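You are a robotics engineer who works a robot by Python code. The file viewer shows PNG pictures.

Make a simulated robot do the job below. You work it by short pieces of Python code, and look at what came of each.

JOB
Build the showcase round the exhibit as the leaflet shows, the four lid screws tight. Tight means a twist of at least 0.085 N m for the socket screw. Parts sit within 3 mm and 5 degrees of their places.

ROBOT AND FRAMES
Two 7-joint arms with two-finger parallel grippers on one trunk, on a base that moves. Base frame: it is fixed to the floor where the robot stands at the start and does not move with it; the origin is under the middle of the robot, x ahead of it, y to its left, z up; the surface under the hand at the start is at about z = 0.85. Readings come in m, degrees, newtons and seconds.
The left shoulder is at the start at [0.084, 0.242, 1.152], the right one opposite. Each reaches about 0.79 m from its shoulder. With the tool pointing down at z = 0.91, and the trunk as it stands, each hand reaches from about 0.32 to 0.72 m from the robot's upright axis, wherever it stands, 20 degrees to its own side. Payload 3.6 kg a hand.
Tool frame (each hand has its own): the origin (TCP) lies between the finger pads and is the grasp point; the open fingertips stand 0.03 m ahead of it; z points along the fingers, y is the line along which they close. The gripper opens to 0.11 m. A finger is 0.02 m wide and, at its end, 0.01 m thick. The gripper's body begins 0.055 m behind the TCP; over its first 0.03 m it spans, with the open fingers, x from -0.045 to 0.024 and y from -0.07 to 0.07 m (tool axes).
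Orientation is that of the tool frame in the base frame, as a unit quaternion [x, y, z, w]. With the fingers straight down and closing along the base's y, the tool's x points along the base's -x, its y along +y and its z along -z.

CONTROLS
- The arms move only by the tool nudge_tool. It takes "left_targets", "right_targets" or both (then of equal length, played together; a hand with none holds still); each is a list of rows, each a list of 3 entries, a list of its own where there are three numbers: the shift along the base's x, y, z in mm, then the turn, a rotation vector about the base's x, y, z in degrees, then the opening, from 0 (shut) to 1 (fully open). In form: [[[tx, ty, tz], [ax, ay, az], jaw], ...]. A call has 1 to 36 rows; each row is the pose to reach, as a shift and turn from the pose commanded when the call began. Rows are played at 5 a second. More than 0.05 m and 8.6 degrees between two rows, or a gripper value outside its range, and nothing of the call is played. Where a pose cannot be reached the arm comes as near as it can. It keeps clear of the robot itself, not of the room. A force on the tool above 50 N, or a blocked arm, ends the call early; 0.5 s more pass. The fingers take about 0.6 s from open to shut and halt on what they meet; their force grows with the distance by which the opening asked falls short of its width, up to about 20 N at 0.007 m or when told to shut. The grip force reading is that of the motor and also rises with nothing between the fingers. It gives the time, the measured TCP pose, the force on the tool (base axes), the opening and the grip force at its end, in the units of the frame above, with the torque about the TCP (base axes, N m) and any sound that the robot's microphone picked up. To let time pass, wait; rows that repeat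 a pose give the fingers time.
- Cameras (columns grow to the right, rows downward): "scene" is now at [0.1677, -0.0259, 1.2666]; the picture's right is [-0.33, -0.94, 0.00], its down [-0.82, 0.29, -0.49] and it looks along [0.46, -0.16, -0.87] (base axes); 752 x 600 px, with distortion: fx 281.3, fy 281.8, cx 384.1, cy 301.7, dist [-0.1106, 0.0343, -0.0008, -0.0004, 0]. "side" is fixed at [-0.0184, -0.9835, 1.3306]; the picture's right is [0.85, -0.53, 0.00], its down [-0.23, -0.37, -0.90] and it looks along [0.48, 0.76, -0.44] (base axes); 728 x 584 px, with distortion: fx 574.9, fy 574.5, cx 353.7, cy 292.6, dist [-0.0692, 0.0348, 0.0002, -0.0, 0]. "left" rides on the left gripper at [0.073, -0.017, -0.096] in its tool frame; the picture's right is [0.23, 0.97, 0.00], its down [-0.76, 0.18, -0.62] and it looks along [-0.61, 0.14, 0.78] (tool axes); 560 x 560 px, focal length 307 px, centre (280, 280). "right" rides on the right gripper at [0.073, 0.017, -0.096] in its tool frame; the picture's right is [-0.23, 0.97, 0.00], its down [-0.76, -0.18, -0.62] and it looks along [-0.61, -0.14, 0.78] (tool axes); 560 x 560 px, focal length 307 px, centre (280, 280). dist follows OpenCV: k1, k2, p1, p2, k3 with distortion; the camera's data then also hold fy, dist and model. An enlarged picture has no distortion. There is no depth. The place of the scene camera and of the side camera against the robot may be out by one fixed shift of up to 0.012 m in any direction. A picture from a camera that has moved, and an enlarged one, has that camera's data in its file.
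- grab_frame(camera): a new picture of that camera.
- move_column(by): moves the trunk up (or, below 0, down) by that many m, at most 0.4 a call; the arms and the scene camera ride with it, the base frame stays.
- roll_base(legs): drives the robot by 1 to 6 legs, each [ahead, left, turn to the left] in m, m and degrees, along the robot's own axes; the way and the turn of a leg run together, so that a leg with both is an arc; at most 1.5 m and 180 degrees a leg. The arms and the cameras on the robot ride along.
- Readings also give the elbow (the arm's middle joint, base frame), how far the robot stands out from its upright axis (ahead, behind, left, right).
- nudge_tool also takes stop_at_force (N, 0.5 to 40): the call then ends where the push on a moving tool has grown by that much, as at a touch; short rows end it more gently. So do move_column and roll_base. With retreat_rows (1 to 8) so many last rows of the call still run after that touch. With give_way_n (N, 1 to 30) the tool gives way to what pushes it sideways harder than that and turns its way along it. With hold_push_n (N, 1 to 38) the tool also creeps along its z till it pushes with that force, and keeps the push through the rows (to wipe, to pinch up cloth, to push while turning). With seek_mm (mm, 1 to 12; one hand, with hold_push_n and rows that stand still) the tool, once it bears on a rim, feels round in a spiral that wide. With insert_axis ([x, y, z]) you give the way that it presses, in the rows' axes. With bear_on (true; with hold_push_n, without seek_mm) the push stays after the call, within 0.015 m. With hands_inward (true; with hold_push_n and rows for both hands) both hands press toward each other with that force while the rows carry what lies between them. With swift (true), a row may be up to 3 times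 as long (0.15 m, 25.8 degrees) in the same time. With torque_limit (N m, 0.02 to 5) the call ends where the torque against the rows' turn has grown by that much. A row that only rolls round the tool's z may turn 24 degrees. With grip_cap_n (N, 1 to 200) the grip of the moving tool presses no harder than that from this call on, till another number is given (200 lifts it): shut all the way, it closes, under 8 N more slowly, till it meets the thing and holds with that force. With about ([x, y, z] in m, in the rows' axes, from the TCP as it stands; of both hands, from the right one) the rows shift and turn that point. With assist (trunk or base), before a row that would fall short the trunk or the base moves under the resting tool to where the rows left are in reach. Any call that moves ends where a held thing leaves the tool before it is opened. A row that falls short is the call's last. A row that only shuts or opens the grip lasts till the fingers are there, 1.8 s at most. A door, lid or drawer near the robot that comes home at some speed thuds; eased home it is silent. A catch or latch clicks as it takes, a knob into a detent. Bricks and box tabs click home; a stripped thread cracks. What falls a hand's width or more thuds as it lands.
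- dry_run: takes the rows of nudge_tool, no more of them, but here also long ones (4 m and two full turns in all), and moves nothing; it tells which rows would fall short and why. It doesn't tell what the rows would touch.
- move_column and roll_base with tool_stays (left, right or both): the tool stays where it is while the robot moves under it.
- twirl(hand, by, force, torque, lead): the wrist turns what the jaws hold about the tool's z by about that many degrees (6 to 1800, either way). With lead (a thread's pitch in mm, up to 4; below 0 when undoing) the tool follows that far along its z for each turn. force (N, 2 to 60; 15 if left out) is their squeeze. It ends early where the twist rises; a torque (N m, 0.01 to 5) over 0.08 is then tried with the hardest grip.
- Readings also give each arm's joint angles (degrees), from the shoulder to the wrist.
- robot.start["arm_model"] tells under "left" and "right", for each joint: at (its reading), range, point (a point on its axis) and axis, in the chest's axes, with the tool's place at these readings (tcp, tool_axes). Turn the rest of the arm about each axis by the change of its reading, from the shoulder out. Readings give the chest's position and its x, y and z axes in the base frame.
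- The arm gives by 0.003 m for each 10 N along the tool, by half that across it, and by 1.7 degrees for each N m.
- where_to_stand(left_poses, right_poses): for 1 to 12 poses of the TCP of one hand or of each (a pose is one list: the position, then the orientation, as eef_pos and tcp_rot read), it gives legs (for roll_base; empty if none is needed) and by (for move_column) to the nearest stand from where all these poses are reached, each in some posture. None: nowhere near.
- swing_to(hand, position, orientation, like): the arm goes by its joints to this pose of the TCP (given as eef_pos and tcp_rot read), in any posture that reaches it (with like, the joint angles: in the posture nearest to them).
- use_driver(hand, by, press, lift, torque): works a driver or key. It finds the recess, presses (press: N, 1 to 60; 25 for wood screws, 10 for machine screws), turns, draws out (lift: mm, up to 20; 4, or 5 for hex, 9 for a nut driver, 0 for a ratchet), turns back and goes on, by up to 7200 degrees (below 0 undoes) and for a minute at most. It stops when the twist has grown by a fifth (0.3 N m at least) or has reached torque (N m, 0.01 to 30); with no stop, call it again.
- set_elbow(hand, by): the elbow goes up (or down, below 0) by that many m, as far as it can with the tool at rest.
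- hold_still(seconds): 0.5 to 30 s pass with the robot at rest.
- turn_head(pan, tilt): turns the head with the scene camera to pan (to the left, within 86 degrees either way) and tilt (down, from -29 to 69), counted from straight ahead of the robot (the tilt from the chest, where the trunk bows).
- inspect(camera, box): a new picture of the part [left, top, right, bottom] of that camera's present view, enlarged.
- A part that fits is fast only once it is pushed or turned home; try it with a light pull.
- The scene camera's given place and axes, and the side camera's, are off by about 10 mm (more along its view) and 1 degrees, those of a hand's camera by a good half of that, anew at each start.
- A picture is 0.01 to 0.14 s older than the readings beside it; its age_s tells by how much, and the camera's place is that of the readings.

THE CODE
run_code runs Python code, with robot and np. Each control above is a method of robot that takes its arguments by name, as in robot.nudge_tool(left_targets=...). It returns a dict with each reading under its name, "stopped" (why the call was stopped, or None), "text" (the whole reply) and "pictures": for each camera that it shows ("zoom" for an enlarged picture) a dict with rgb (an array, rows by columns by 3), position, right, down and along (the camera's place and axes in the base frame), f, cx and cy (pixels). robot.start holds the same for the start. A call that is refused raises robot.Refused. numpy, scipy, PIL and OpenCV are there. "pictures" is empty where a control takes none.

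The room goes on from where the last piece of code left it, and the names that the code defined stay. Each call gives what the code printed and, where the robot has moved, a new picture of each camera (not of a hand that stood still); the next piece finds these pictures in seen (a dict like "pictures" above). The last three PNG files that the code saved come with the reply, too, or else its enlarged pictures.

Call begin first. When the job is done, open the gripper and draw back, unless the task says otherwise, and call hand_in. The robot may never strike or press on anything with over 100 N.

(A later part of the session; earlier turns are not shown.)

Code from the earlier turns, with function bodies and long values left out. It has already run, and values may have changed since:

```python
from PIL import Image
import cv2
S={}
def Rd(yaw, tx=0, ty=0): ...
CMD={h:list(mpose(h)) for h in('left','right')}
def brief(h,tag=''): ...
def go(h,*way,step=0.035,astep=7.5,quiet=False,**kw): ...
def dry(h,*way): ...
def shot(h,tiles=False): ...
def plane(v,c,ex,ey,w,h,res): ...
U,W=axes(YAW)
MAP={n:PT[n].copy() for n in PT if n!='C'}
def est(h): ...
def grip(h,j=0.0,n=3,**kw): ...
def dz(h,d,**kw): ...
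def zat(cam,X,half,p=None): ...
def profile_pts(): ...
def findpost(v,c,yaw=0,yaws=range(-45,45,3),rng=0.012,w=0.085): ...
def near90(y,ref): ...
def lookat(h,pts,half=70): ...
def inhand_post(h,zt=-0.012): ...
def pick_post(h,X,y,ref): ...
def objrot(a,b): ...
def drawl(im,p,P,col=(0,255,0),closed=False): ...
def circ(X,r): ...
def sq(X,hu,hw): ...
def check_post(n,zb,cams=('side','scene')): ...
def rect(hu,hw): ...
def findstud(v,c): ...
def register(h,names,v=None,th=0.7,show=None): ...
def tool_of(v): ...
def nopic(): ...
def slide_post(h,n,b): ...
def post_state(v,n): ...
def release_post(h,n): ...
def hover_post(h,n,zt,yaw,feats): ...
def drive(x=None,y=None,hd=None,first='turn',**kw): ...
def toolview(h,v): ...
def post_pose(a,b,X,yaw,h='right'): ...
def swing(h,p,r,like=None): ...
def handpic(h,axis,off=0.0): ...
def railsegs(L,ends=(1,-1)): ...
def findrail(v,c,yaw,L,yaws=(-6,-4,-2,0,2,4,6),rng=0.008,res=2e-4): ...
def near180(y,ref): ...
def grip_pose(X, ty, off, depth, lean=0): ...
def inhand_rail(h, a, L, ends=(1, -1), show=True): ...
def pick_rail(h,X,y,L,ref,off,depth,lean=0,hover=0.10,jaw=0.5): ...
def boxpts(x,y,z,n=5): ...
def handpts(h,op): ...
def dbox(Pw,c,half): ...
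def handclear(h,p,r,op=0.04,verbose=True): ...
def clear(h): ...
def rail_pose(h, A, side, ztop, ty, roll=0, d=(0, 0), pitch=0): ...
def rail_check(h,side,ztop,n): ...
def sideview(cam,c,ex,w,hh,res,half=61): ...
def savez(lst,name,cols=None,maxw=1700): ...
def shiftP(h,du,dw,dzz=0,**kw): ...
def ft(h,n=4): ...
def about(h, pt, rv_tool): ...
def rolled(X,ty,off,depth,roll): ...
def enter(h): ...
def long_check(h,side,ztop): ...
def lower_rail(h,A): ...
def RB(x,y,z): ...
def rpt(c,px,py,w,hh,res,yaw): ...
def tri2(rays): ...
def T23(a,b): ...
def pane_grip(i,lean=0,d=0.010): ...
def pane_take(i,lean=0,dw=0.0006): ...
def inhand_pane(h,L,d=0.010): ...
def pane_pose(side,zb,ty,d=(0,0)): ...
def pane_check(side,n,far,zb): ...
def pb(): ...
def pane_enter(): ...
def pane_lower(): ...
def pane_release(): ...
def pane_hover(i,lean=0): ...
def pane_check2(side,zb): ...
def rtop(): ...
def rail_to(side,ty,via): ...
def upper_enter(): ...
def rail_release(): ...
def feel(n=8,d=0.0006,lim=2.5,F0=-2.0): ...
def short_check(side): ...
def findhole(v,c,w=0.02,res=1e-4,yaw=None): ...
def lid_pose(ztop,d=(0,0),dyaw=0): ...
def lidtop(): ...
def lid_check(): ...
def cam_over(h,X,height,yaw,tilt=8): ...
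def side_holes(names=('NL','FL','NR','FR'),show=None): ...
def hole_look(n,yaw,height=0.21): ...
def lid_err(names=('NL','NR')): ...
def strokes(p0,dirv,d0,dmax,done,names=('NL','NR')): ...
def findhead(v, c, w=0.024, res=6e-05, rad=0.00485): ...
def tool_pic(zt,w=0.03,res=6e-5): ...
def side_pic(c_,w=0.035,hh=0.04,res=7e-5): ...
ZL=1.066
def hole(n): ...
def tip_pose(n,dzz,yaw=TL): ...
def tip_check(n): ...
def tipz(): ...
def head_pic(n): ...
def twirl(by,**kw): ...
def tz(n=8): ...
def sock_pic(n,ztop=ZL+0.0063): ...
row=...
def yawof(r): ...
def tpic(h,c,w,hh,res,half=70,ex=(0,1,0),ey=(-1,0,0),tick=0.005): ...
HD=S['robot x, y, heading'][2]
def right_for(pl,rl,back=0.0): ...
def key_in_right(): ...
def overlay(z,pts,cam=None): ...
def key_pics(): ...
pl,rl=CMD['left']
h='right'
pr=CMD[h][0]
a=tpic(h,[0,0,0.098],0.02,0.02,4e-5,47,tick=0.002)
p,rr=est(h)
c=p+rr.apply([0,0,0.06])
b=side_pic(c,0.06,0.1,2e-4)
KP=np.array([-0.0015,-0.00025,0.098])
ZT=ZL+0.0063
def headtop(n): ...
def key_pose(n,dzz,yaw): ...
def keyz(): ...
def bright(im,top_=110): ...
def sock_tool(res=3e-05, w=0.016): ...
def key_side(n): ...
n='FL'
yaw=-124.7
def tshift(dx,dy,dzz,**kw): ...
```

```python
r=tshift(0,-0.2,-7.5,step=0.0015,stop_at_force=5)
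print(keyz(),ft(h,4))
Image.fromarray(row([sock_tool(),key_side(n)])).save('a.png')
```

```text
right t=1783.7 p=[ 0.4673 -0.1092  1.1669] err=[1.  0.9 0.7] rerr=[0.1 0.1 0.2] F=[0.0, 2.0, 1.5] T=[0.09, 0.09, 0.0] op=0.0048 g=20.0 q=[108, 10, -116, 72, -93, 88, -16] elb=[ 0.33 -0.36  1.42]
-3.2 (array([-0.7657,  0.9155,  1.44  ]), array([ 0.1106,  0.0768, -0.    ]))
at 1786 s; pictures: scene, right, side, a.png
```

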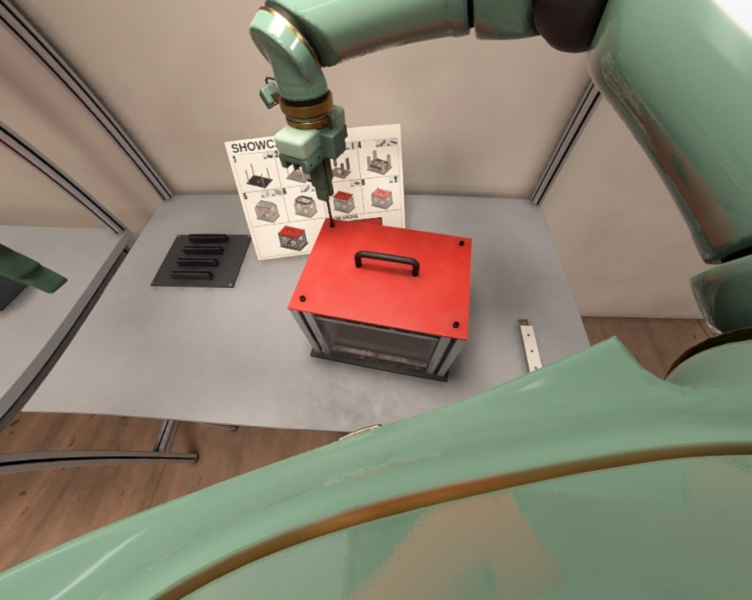

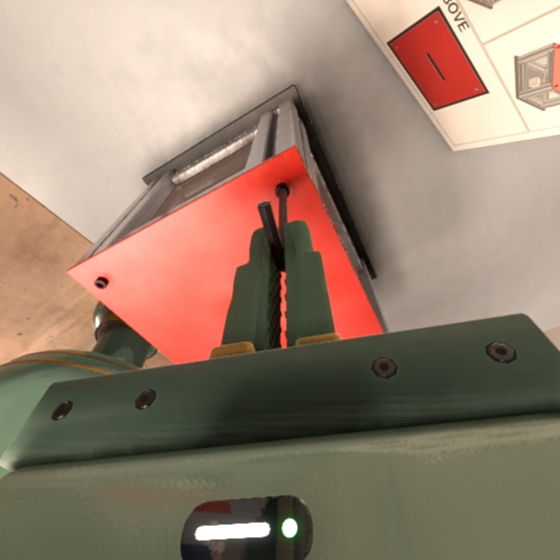

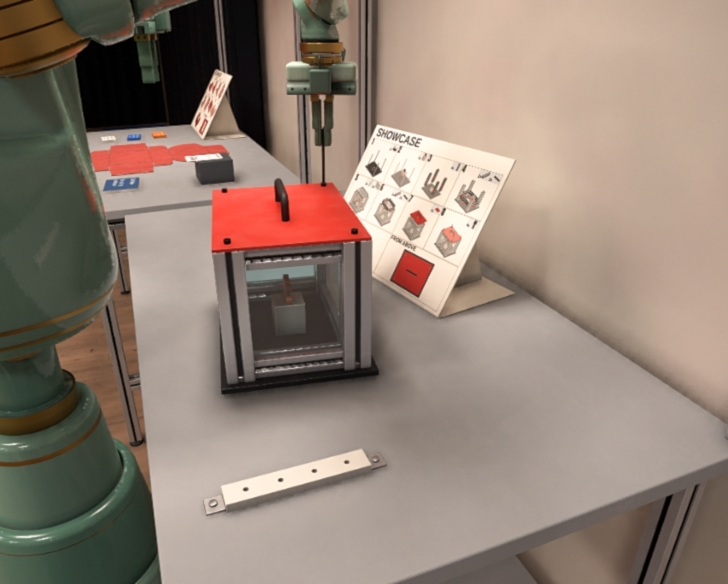

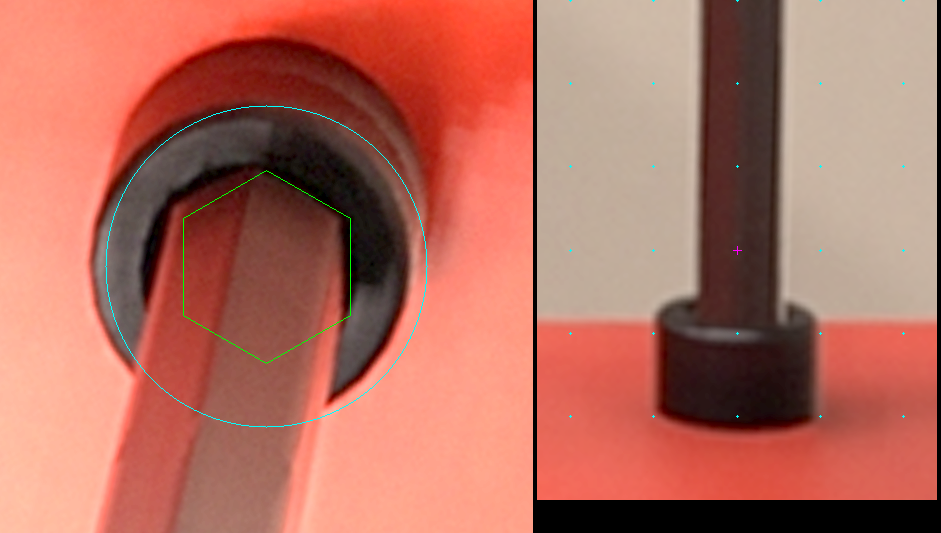

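```python
def kturn(deg,**kw): return go(h,about(h,KP,[0,0,deg]),gain=0,quiet=True,astep=3,**kw)
def tighten(goal=0.12,step=3,maxdeg=30,nn=4):
    tot=0
    while tot<maxdeg:
        r=kturn(step); tot+=step; t=tz(nn); print(tot,'yaw',round(yawof(est(h)[1]),1),'Tz',t,'op',S[h+'_opening'],'kz',keyz(),[l for l in r['text'].split('\n') if 'sound' in l.lower() or 'heard' in l.lower()])
        if r['bad'] or t[0]>goal: break
    return t
print(tz(6))
tighten(0.11,3,24)
Image.fromarray(row([sock_tool(),key_side(n)])).save('a.png')
```

```text
(0.002, 0.008, array([-0.3,  1.1,  1.6]))
3 yaw -127.5 Tz (-0.007, 0.014, array([-0.6,  1. ,  3.3])) op 0.0048 kz -3.9 []
6 yaw -130.7 Tz (-0.005, 0.004, array([-0.4,  1.1,  3.3])) op 0.0048 kz -3.5 []
9 yaw -133.6 Tz (0.018, 0.013, array([-0.8, -0.1,  3.6])) op 0.0048 kz -3.4 []
12 yaw -136.6 Tz (0.005, 0.011, array([-0.5,  0.4,  3.6])) op 0.0048 kz -3.4 []
15 yaw -139.5 Tz (0.0, 0.011, array([-0.3,  0.6,  3.4])) op 0.0048 kz -3.4 []
18 yaw -142.6 Tz (0.033, 0.008, array([0.9, 1. , 1.4])) op 0.0048 kz -3.3 []
21 yaw -145.6 Tz (0.013, 0.006, array([-0.5,  1.1,  1.3])) op 0.0048 kz -2.6 []
24 yaw -148.5 Tz (0.033, 0.005, array([-0.8,  0. ,  1.2])) op 0.0048 kz -2.5 []
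at 1810 s; pictures: scene, right, side, a.png
```

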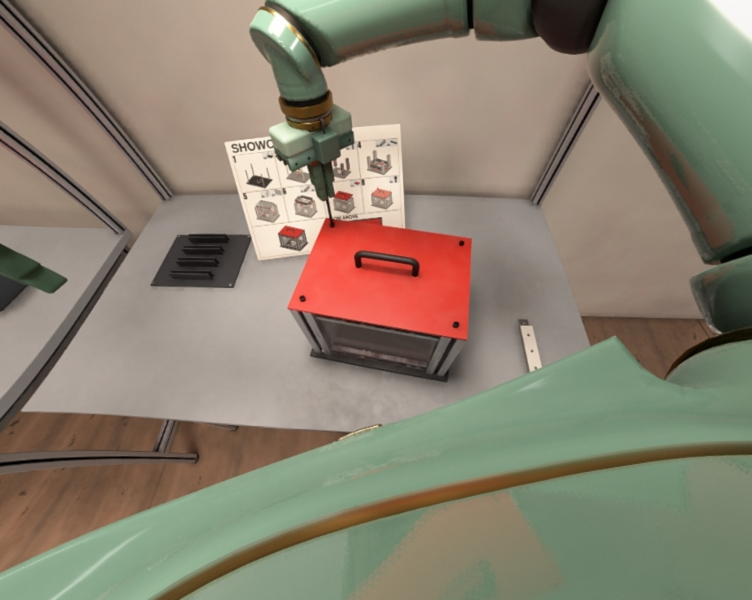

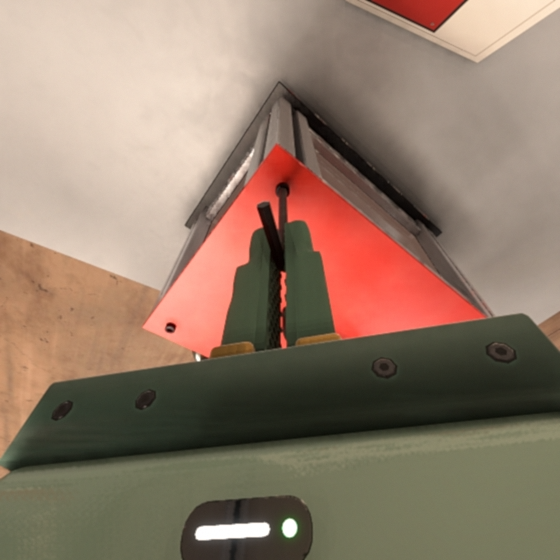

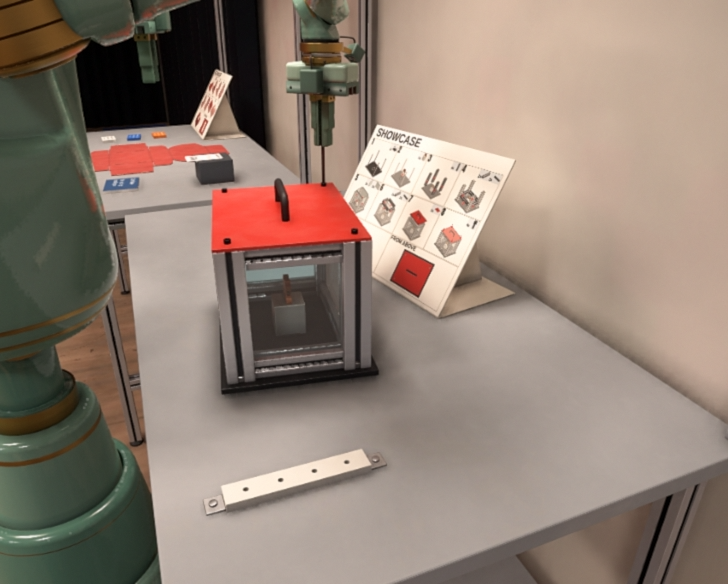

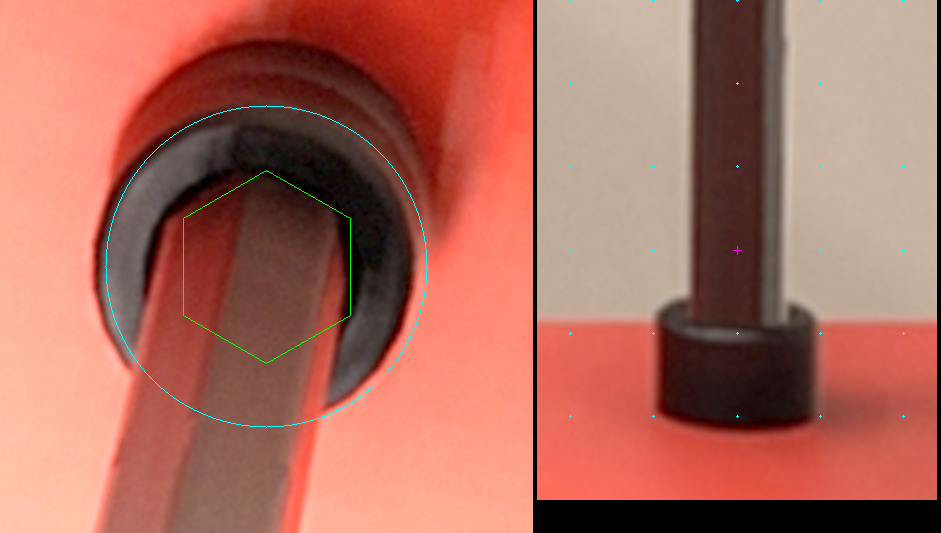

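```python
dz(h,-0.001,gain=0,quiet=True); print(tz(2))
r=kturn(30,torque_limit=0.12); brief(h); print(r['text'][-600:]); print(round(yawof(est(h)[1]),1),tz(4),keyz())
Image.fromarray(row([sock_tool(),key_side(n)])).save('a.png')
```

```text
(0.035, 0.011, array([-0.5,  1. ,  3. ]))
right t=1815.5 p=[ 0.4664 -0.1109  1.1665] err=[-0.3  0.5  1.3] rerr=[-0.1 -0.2  0. ] F=[0.0, -0.4, 3.8] T=[-0.04, -0.01, 0.11] op=0.0048 g=19.2 q=[108, 10, -115, 72, -94, 89, 38] elb=[ 0.33 -0.36  1.42]
 0.001, 0.001]
right_wrist_force: [0.0, -0.4, 3.8]
right_torque: [-0.04, -0.01, 0.11]
right_opening: 0.0048
right_grasp_force: 19.2
right_joint angles: [107.9, 10.4, -114.7, 72.5, -94.4, 89.1, 38.4]
right_elbow: [0.3297, -0.3586, 1.423]
right joints allow a turn about the tool's z of: [130.0, -210.0]
trunk travel left (down, up): [-0.464, 0.299]
robot x, y, heading: [-0.0563, -0.1482, 10.2]
stands out: [0.616, 0.328, 0.569, 0.347]
chest position: [-0.0389, -0.1462, 1.3496]
chest axes: [[0.9832, 0.1781, -0.0408], [-0.1783, 0.984, -0.0003], [0.0401, 0.0076, 0.9992]]
head pan, tilt: [-18.0, 60.1]
-178.6 (0.095, 0.009, array([-0.4,  0.5,  3.5])) -3.9
at 1818 s; pictures: scene, right, side, a.png
```

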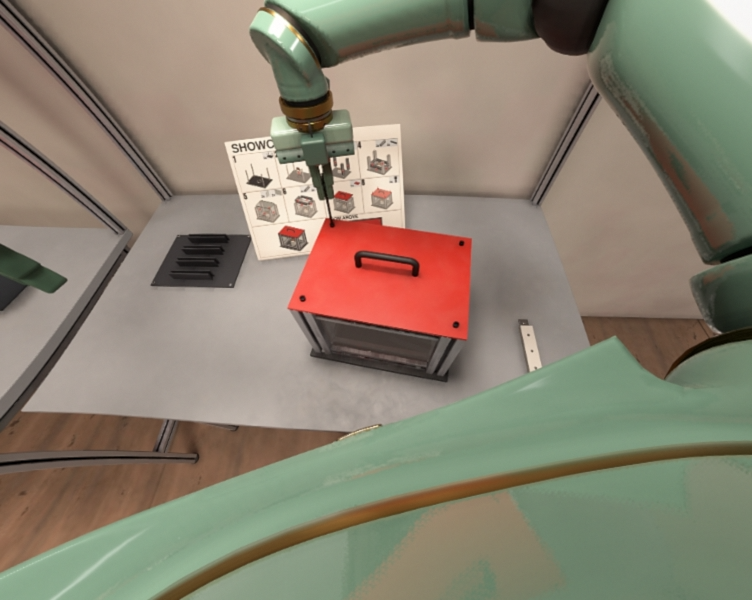

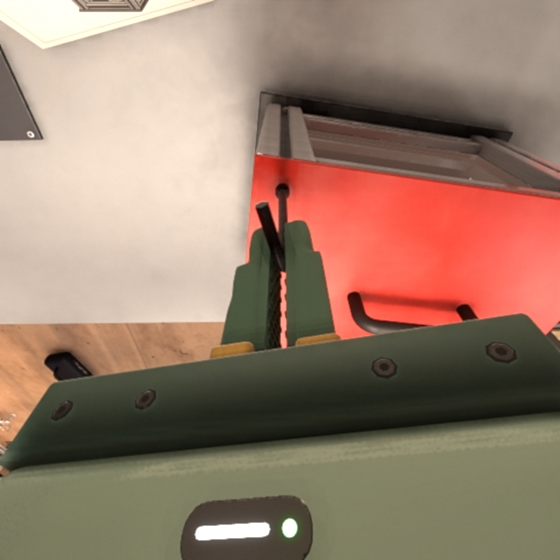

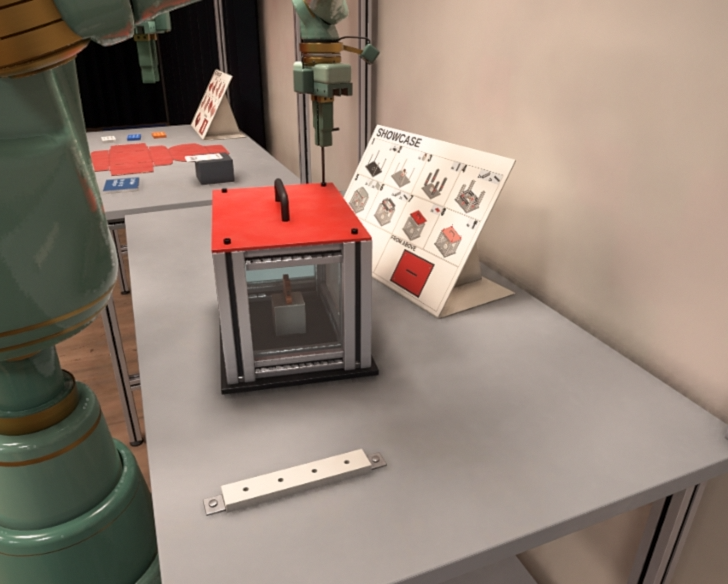

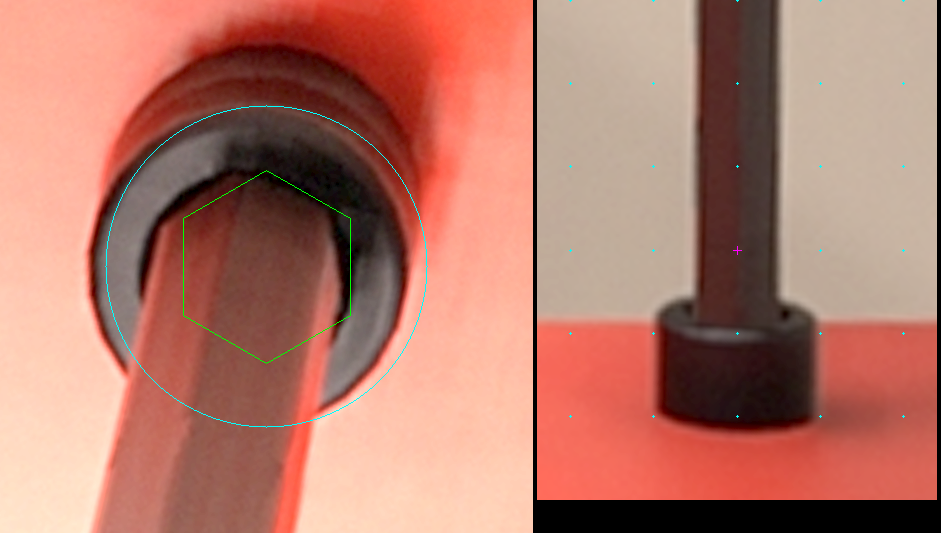

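```python
tighten(0.128,6,30,8)
Image.fromarray(row([sock_tool(),key_side(n)])).save('a.png')
```

```text
6 yaw 175.5 Tz (0.094, 0.005, array([-0. ,  1.1,  3.7])) op 0.0048 kz -3.9 []
12 yaw 169.4 Tz (0.114, 0.006, array([0.6, 0.5, 3.7])) op 0.0048 kz -3.8 []
18 yaw 163.6 Tz (0.111, 0.009, array([-0.1,  0.9,  3.7])) op 0.0049 kz -3.5 []
24 yaw 157.7 Tz (0.121, 0.008, array([0.8, 0.1, 3.9])) op 0.0049 kz -3.6 []
30 yaw 151.7 Tz (0.151, 0.007, array([0.6, 0.3, 3.7])) op 0.0048 kz -3.5 []
at 1842 s; pictures: scene, right, side, a.png
```

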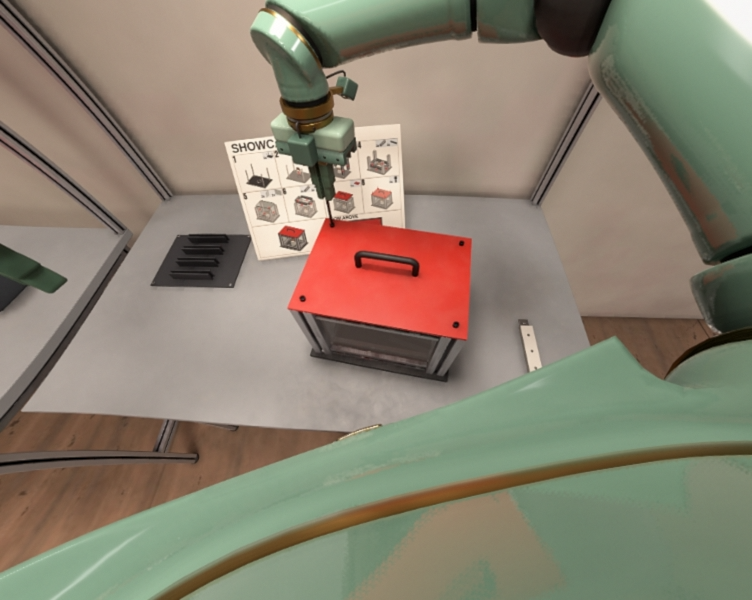

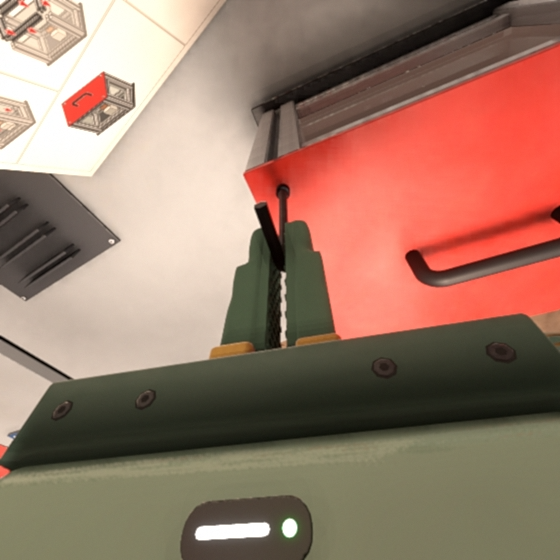

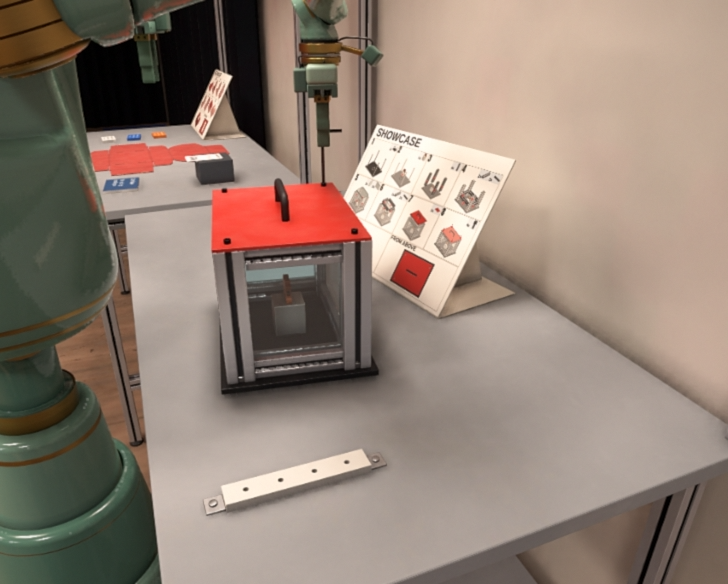

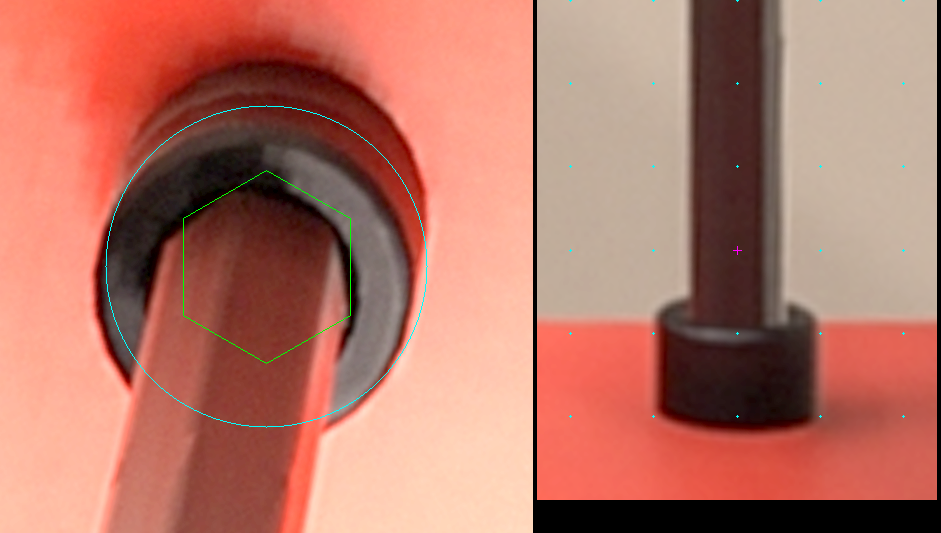

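```python
TQ={'FL':tz(8)}; print(TQ)
kturn(-3); print(tz(4))
r=dz(h,0.008,step=0.002,stop_at_force=8,gain=0); print(keyz())
if not r['bad']:
    r=dz(h,0.02,gain=0)
Image.fromarray(row([sock_tool(),key_side(n),tpic(h,[0,0,0.098],0.02,0.02,4e-5,47,tick=0.002)])).save('a.png')
```

```text
{'FL': (0.125, 0.009, array([0.6, 0.1, 3.8]))}
(0.038, 0.015, array([0.4, 0.8, 3.6]))
right t=1849.5 p=[ 0.4657 -0.1125  1.1742] err=[-0.8 -0.4  1. ] rerr=[ 0.1  0.1 -0.3] F=[0.3, 0.3, -0.2] T=[0.02, 0.02, -0.02] op=0.0047 g=20.3 q=[108, 11, -114, 73, -95, 90, 65] elb=[ 0.33 -0.36  1.42]
3.3
right t=1850.2 p=[ 0.465  -0.1129  1.1918] err=[-1.5 -0.8 -1.4] rerr=[ 0.   0.2 -0.2] F=[-0.6, 1.2, 0.1] T=[-0.02, -0.01, 0.0] op=0.0047 g=20.6 q=[110, 11, -113, 73, -94, 92, 64] elb=[ 0.33 -0.36  1.44]
at 1850 s; pictures: scene, right, side, a.png
```

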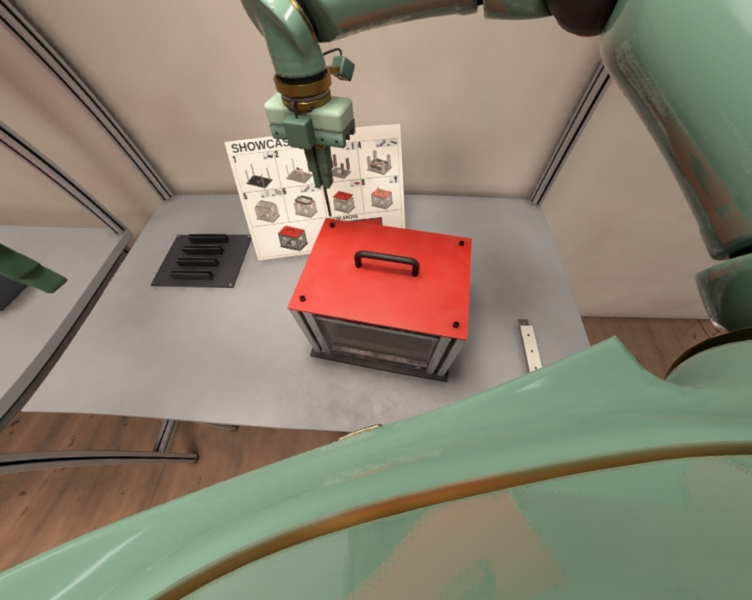

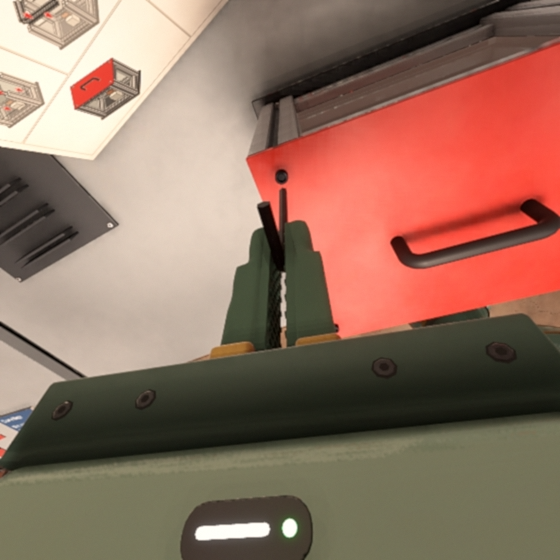

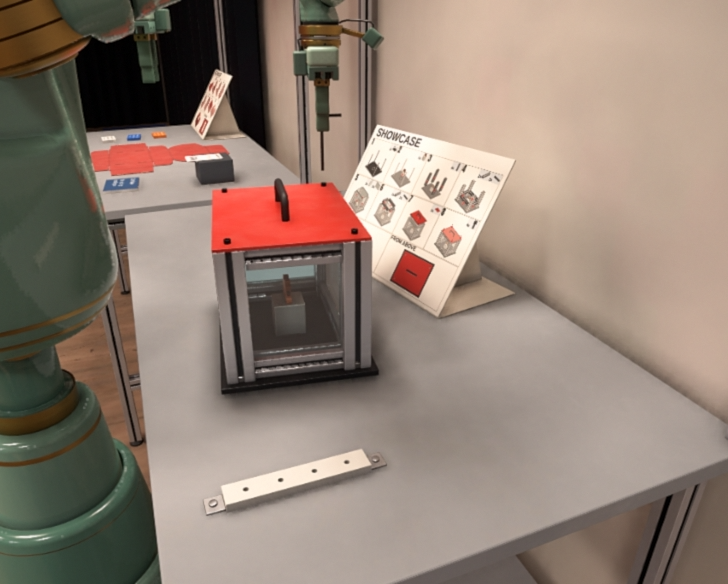

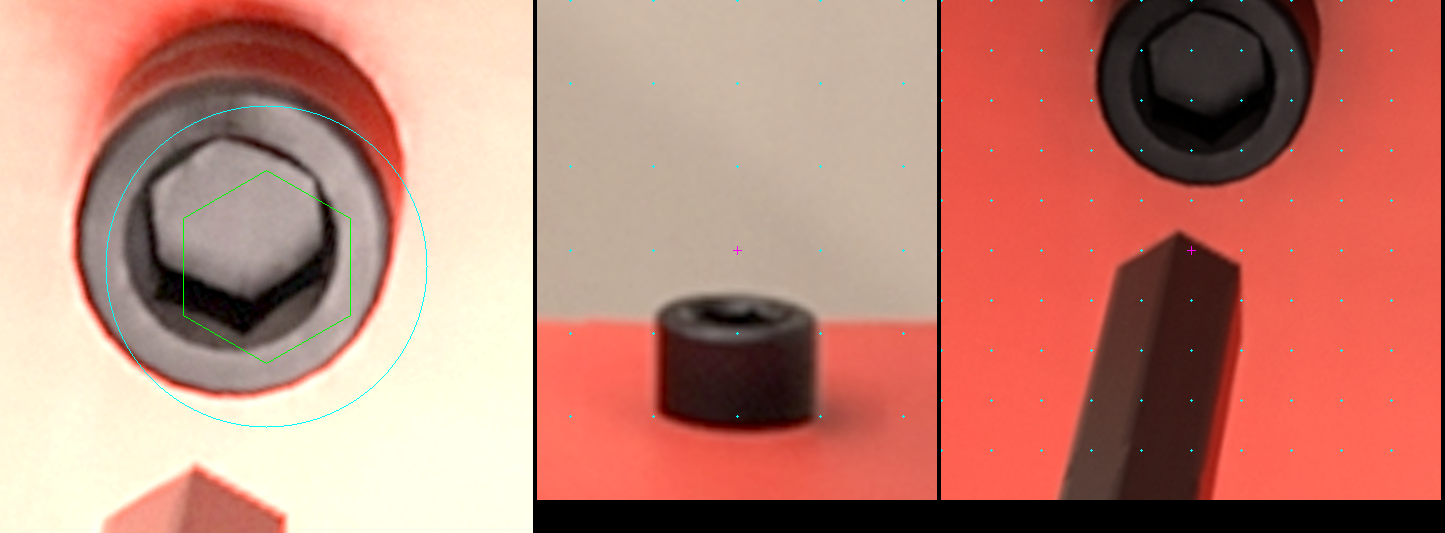

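```python
KP=np.array([-0.0021,-0.0005,0.098])
p0=CMD[h][0]
go(h,((p0[0],p0[1],1.25),),((0.40,-0.22,1.25),Rd(-130)))
drive(-0.135,-0.215,10.1)
n='NR'; yaw=-110
dry(h,key_pose(n,0.07,yaw),key_pose(n,0.0,yaw),key_pose(n,0.0,yaw-120))
r=go(h,key_pose(n,0.07,yaw),key_pose(n,0.035,yaw)); r=go(h,key_pose(n,0.022,yaw),step=0.007,stop_at_force=3)
Image.fromarray(row([sock_tool(),key_side(n)])).save('a.png'); print(keyz())
```

```text
right t=1853.2 p=[ 0.4012 -0.219   1.2501] err=[1.2 1.  0.1] rerr=[ 0.2  0.2 -0.2] F=[-0.2, 0.0, 0.4] T=[-0.02, 0.0, -0.02] op=0.0047 g=20.2 q=[124, 33, -115, 103, -93, 94, -6] elb=[ 0.29 -0.48  1.49]
base [-0.1327, -0.2191, 10.2] stopped None chest [-0.1175, -0.2147, 1.35]
every row is in reach
right t=1856.1 p=[ 0.2234 -0.2859  1.2039] err=[ 1.5  0.7 -1.4] rerr=[ 0.1  0.2 -0.2] F=[-0.1, -0.3, -0.8] T=[0.0, 0.02, -0.02] op=0.0047 g=20.4 q=[122, 36, -113, 126, -98, 86, -2] elb=[ 0.21 -0.57  1.47]
right t=1856.9 p=[ 0.2235 -0.2836  1.1922] err=[ 1.6  3.  -0.1] rerr=[ 0.1  0.1 -0.2] F=[-0.1, -0.8, -0.4] T=[-0.02, 0.03, 0.01] op=0.0047 g=20.4 q=[120, 36, -114, 126, -100, 85, 0] elb=[ 0.21 -0.56  1.46]
22.0
at 1857 s; pictures: scene, right, left, side, a.png
```

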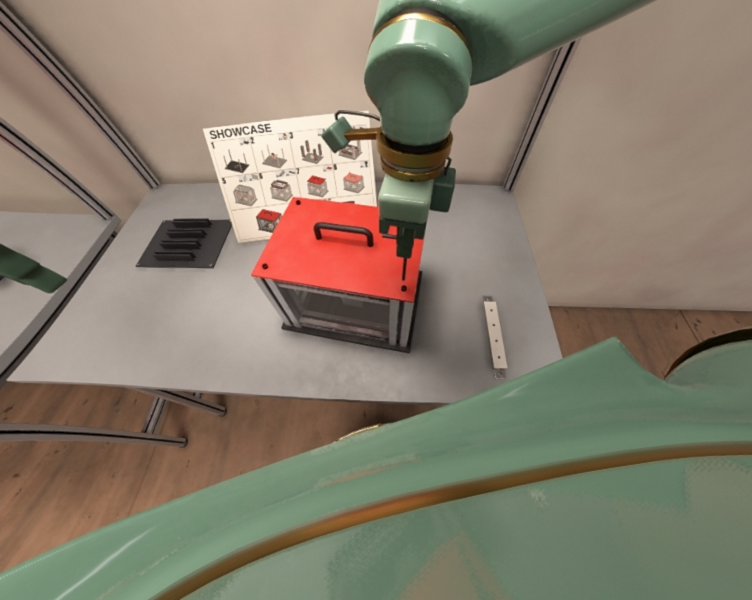

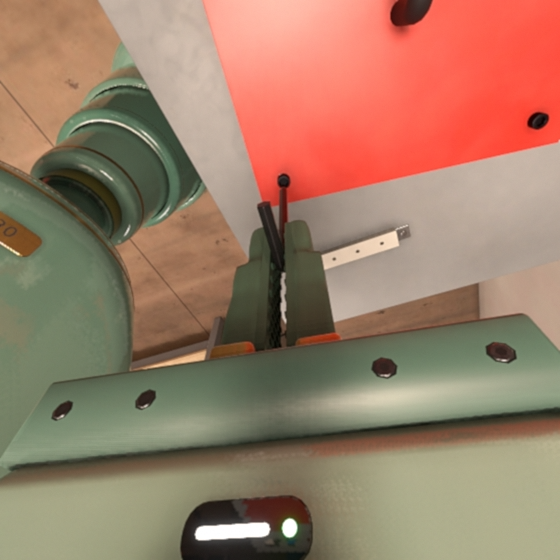

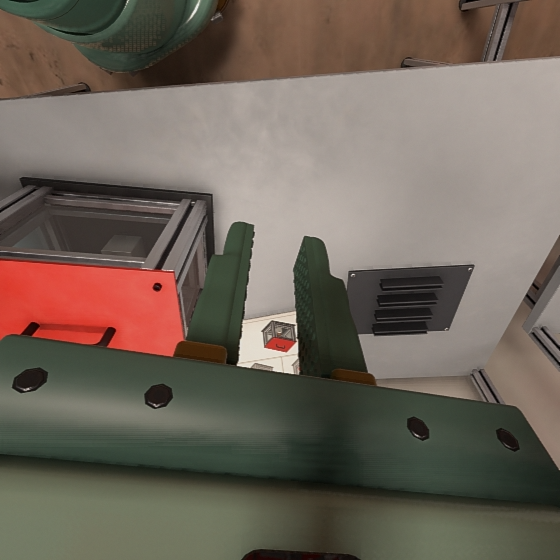

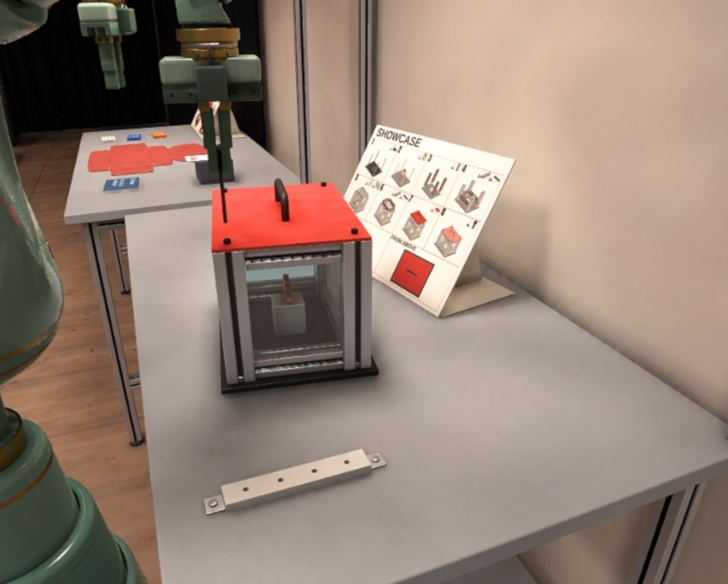

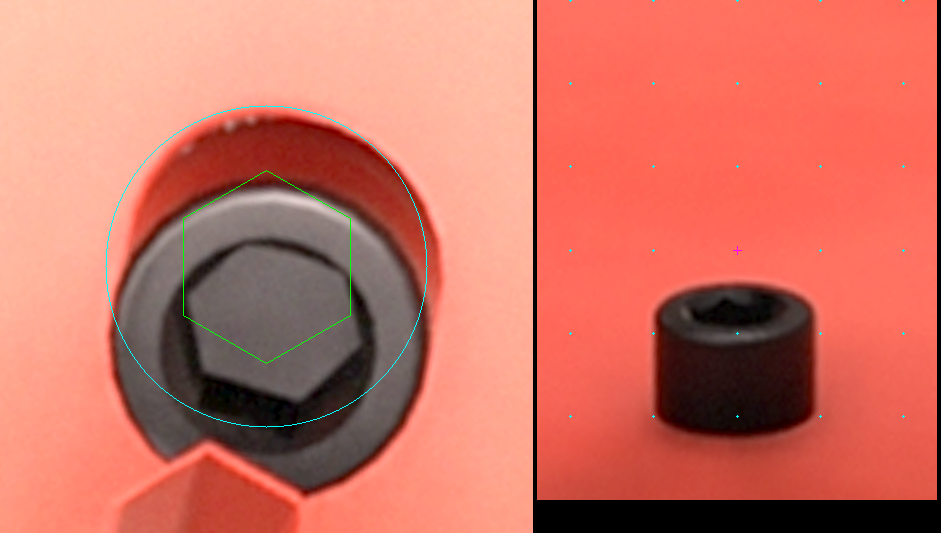

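```python
tshift(-2.2,0.1,0,quiet=True); kturn(-14); dz(h,0,gain=0,quiet=True)
a=sock_tool()
r=tshift(0,0,-18.5,step=0.006,stop_at_force=3)
Image.fromarray(row([a,sock_tool(),key_side(n)])).save('a.png'); print(keyz())
```

```text
right t=1860.5 p=[ 0.2211 -0.2873  1.174 ] err=[-0.1  0.6  0.2] rerr=[ 0.1 -0.2 -0. ] F=[0.6, 0.1, 0.5] T=[0.01, 0.02, -0.01] op=0.0047 g=20.4 q=[119, 35, -116, 127, -102, 82, -12] elb=[ 0.22 -0.56  1.46]
3.9
at 1861 s; pictures: scene, right, side, a.png
```

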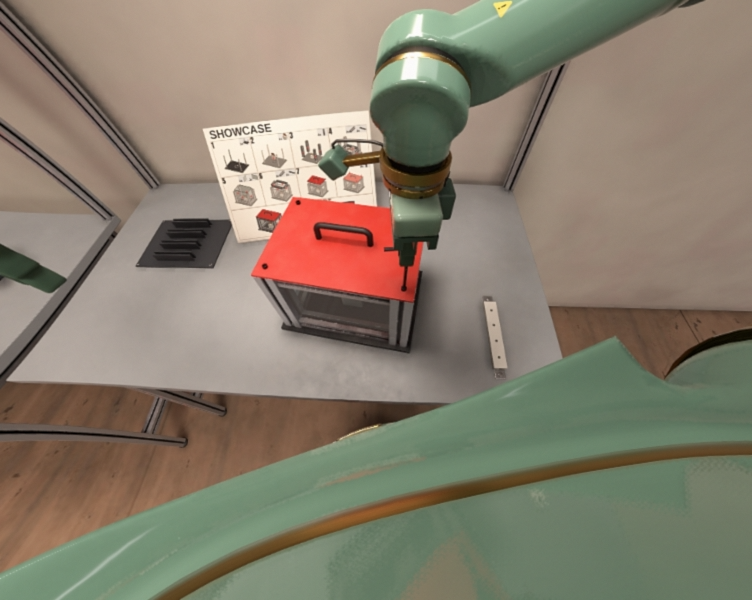

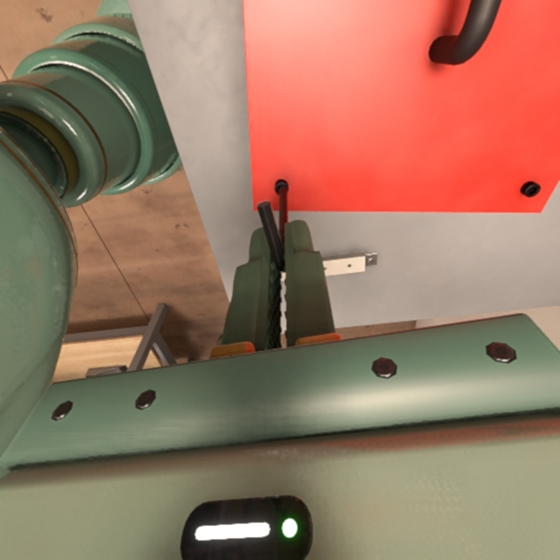

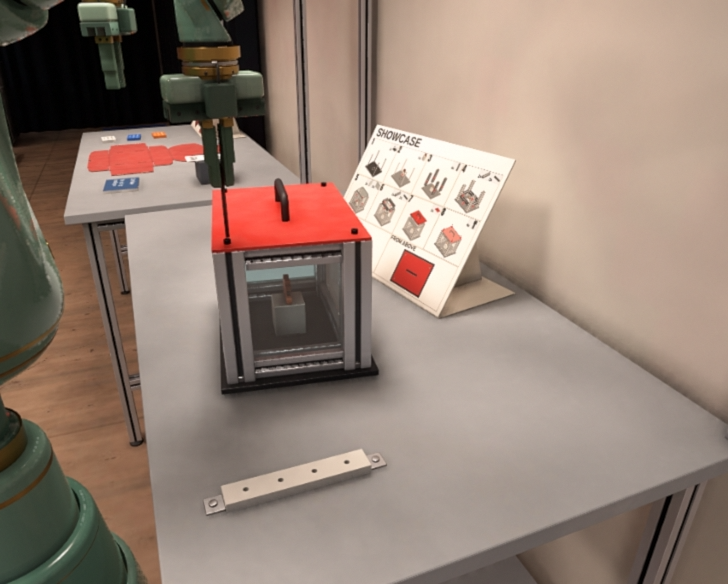

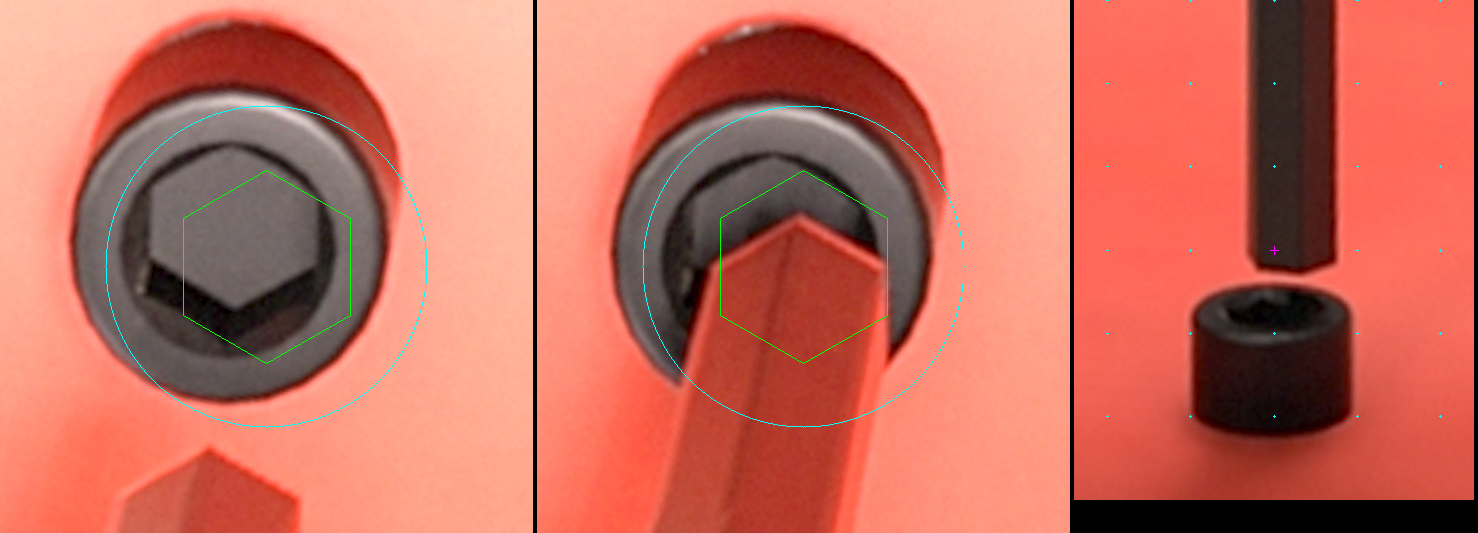

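```python
r=tshift(0.4,-0.95,-2.0,step=0.002,stop_at_force=3)
Image.fromarray(row([sock_tool(),key_side(n)])).save('a.png'); print(keyz())
```

```text
right t=1861.4 p=[ 0.2196 -0.2851  1.1723] err=[-0.7  2.3  0.5] rerr=[ 0.1 -0.2 -0. ] F=[0.3, -0.3, -0.1] T=[-0.01, 0.03, 0.0] op=0.0047 g=19.8 q=[119, 35, -116, 128, -102, 82, -12] elb=[ 0.22 -0.56  1.46]
1.4
at 1861 s; pictures: scene, side, a.png
```

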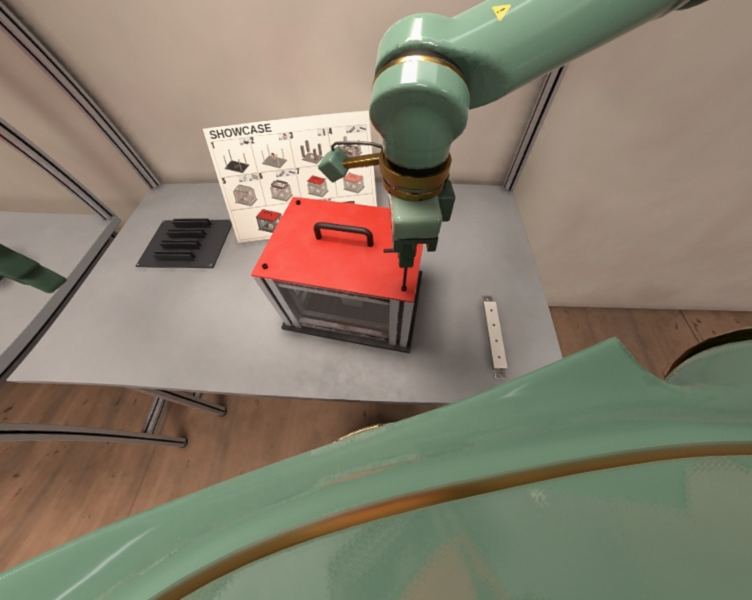

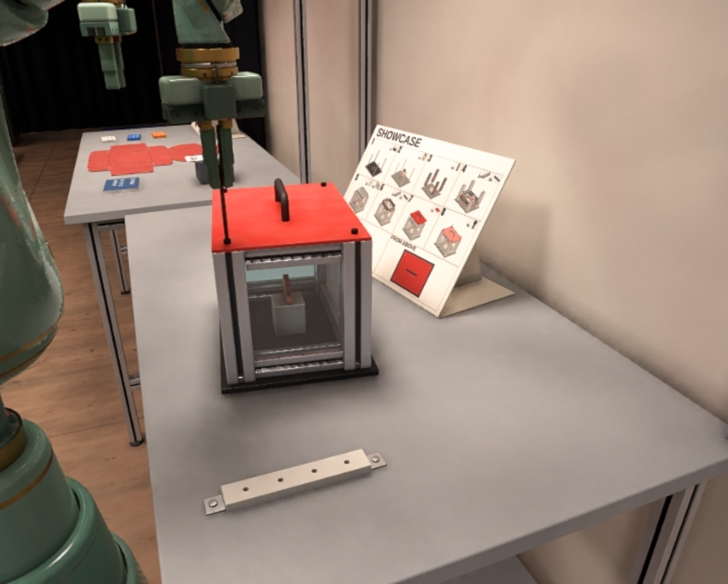

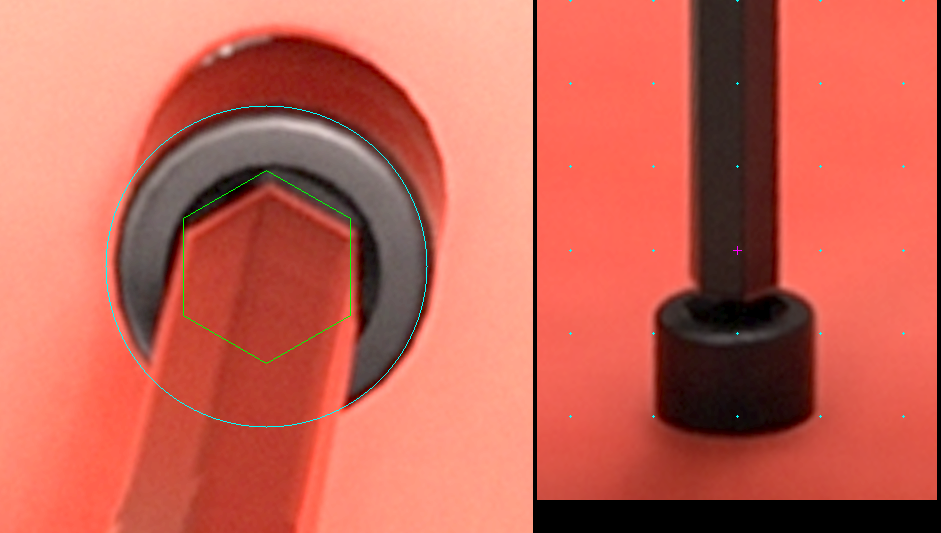

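```python
r=tshift(0,0,-6.5,step=0.0015,stop_at_force=6)
print(keyz(),ft(h,4))
a=row([sock_tool(),key_side(n)])
if keyz()<-2.5:
    tighten(0.09,12,96,4)
Image.fromarray(row([a,sock_tool(),key_side(n)])).save('a.png')
```

```text
right t=1862.5 p=[ 0.2206 -0.2863  1.1659] err=[0.3 1.1 0.6] rerr=[ 0.1 -0.2 -0. ] F=[-0.7, 0.6, 5.2] T=[0.07, 0.02, -0.01] op=0.0047 g=20.1 q=[118, 35, -117, 128, -103, 81, -11] elb=[ 0.22 -0.56  1.46]
-3.7 (array([-0.5063,  0.1534,  3.6225]), array([0.0116, 0.0493, 0.005 ]))
12 yaw -107.8 Tz (-0.007, 0.004, array([0.4, 0.1, 3.4])) op 0.0047 kz -3.7 []
24 yaw -119.8 Tz (-0.005, 0.006, array([-0.2,  0.8,  3.5])) op 0.0047 kz -2.9 []
36 yaw -131.8 Tz (0.013, 0.013, array([-0.4, -0.1,  3.7])) op 0.0047 kz -3.0 []
48 yaw -144.1 Tz (0.025, 0.006, array([0.8, 1. , 3.1])) op 0.0047 kz -3.9 []
60 yaw -155.7 Tz (0.033, 0.002, array([ 0.7, -0.3,  4.4])) op 0.0047 kz -3.6 []
72 yaw -167.9 Tz (0.065, 0.016, array([0.9, 0.3, 3.7])) op 0.0047 kz -3.5 []
84 yaw -179.8 Tz (0.133, 0.016, array([1.1, 0.4, 4.4])) op 0.0047 kz -3.8 []
at 1887 s; pictures: scene, right, side, a.png
```

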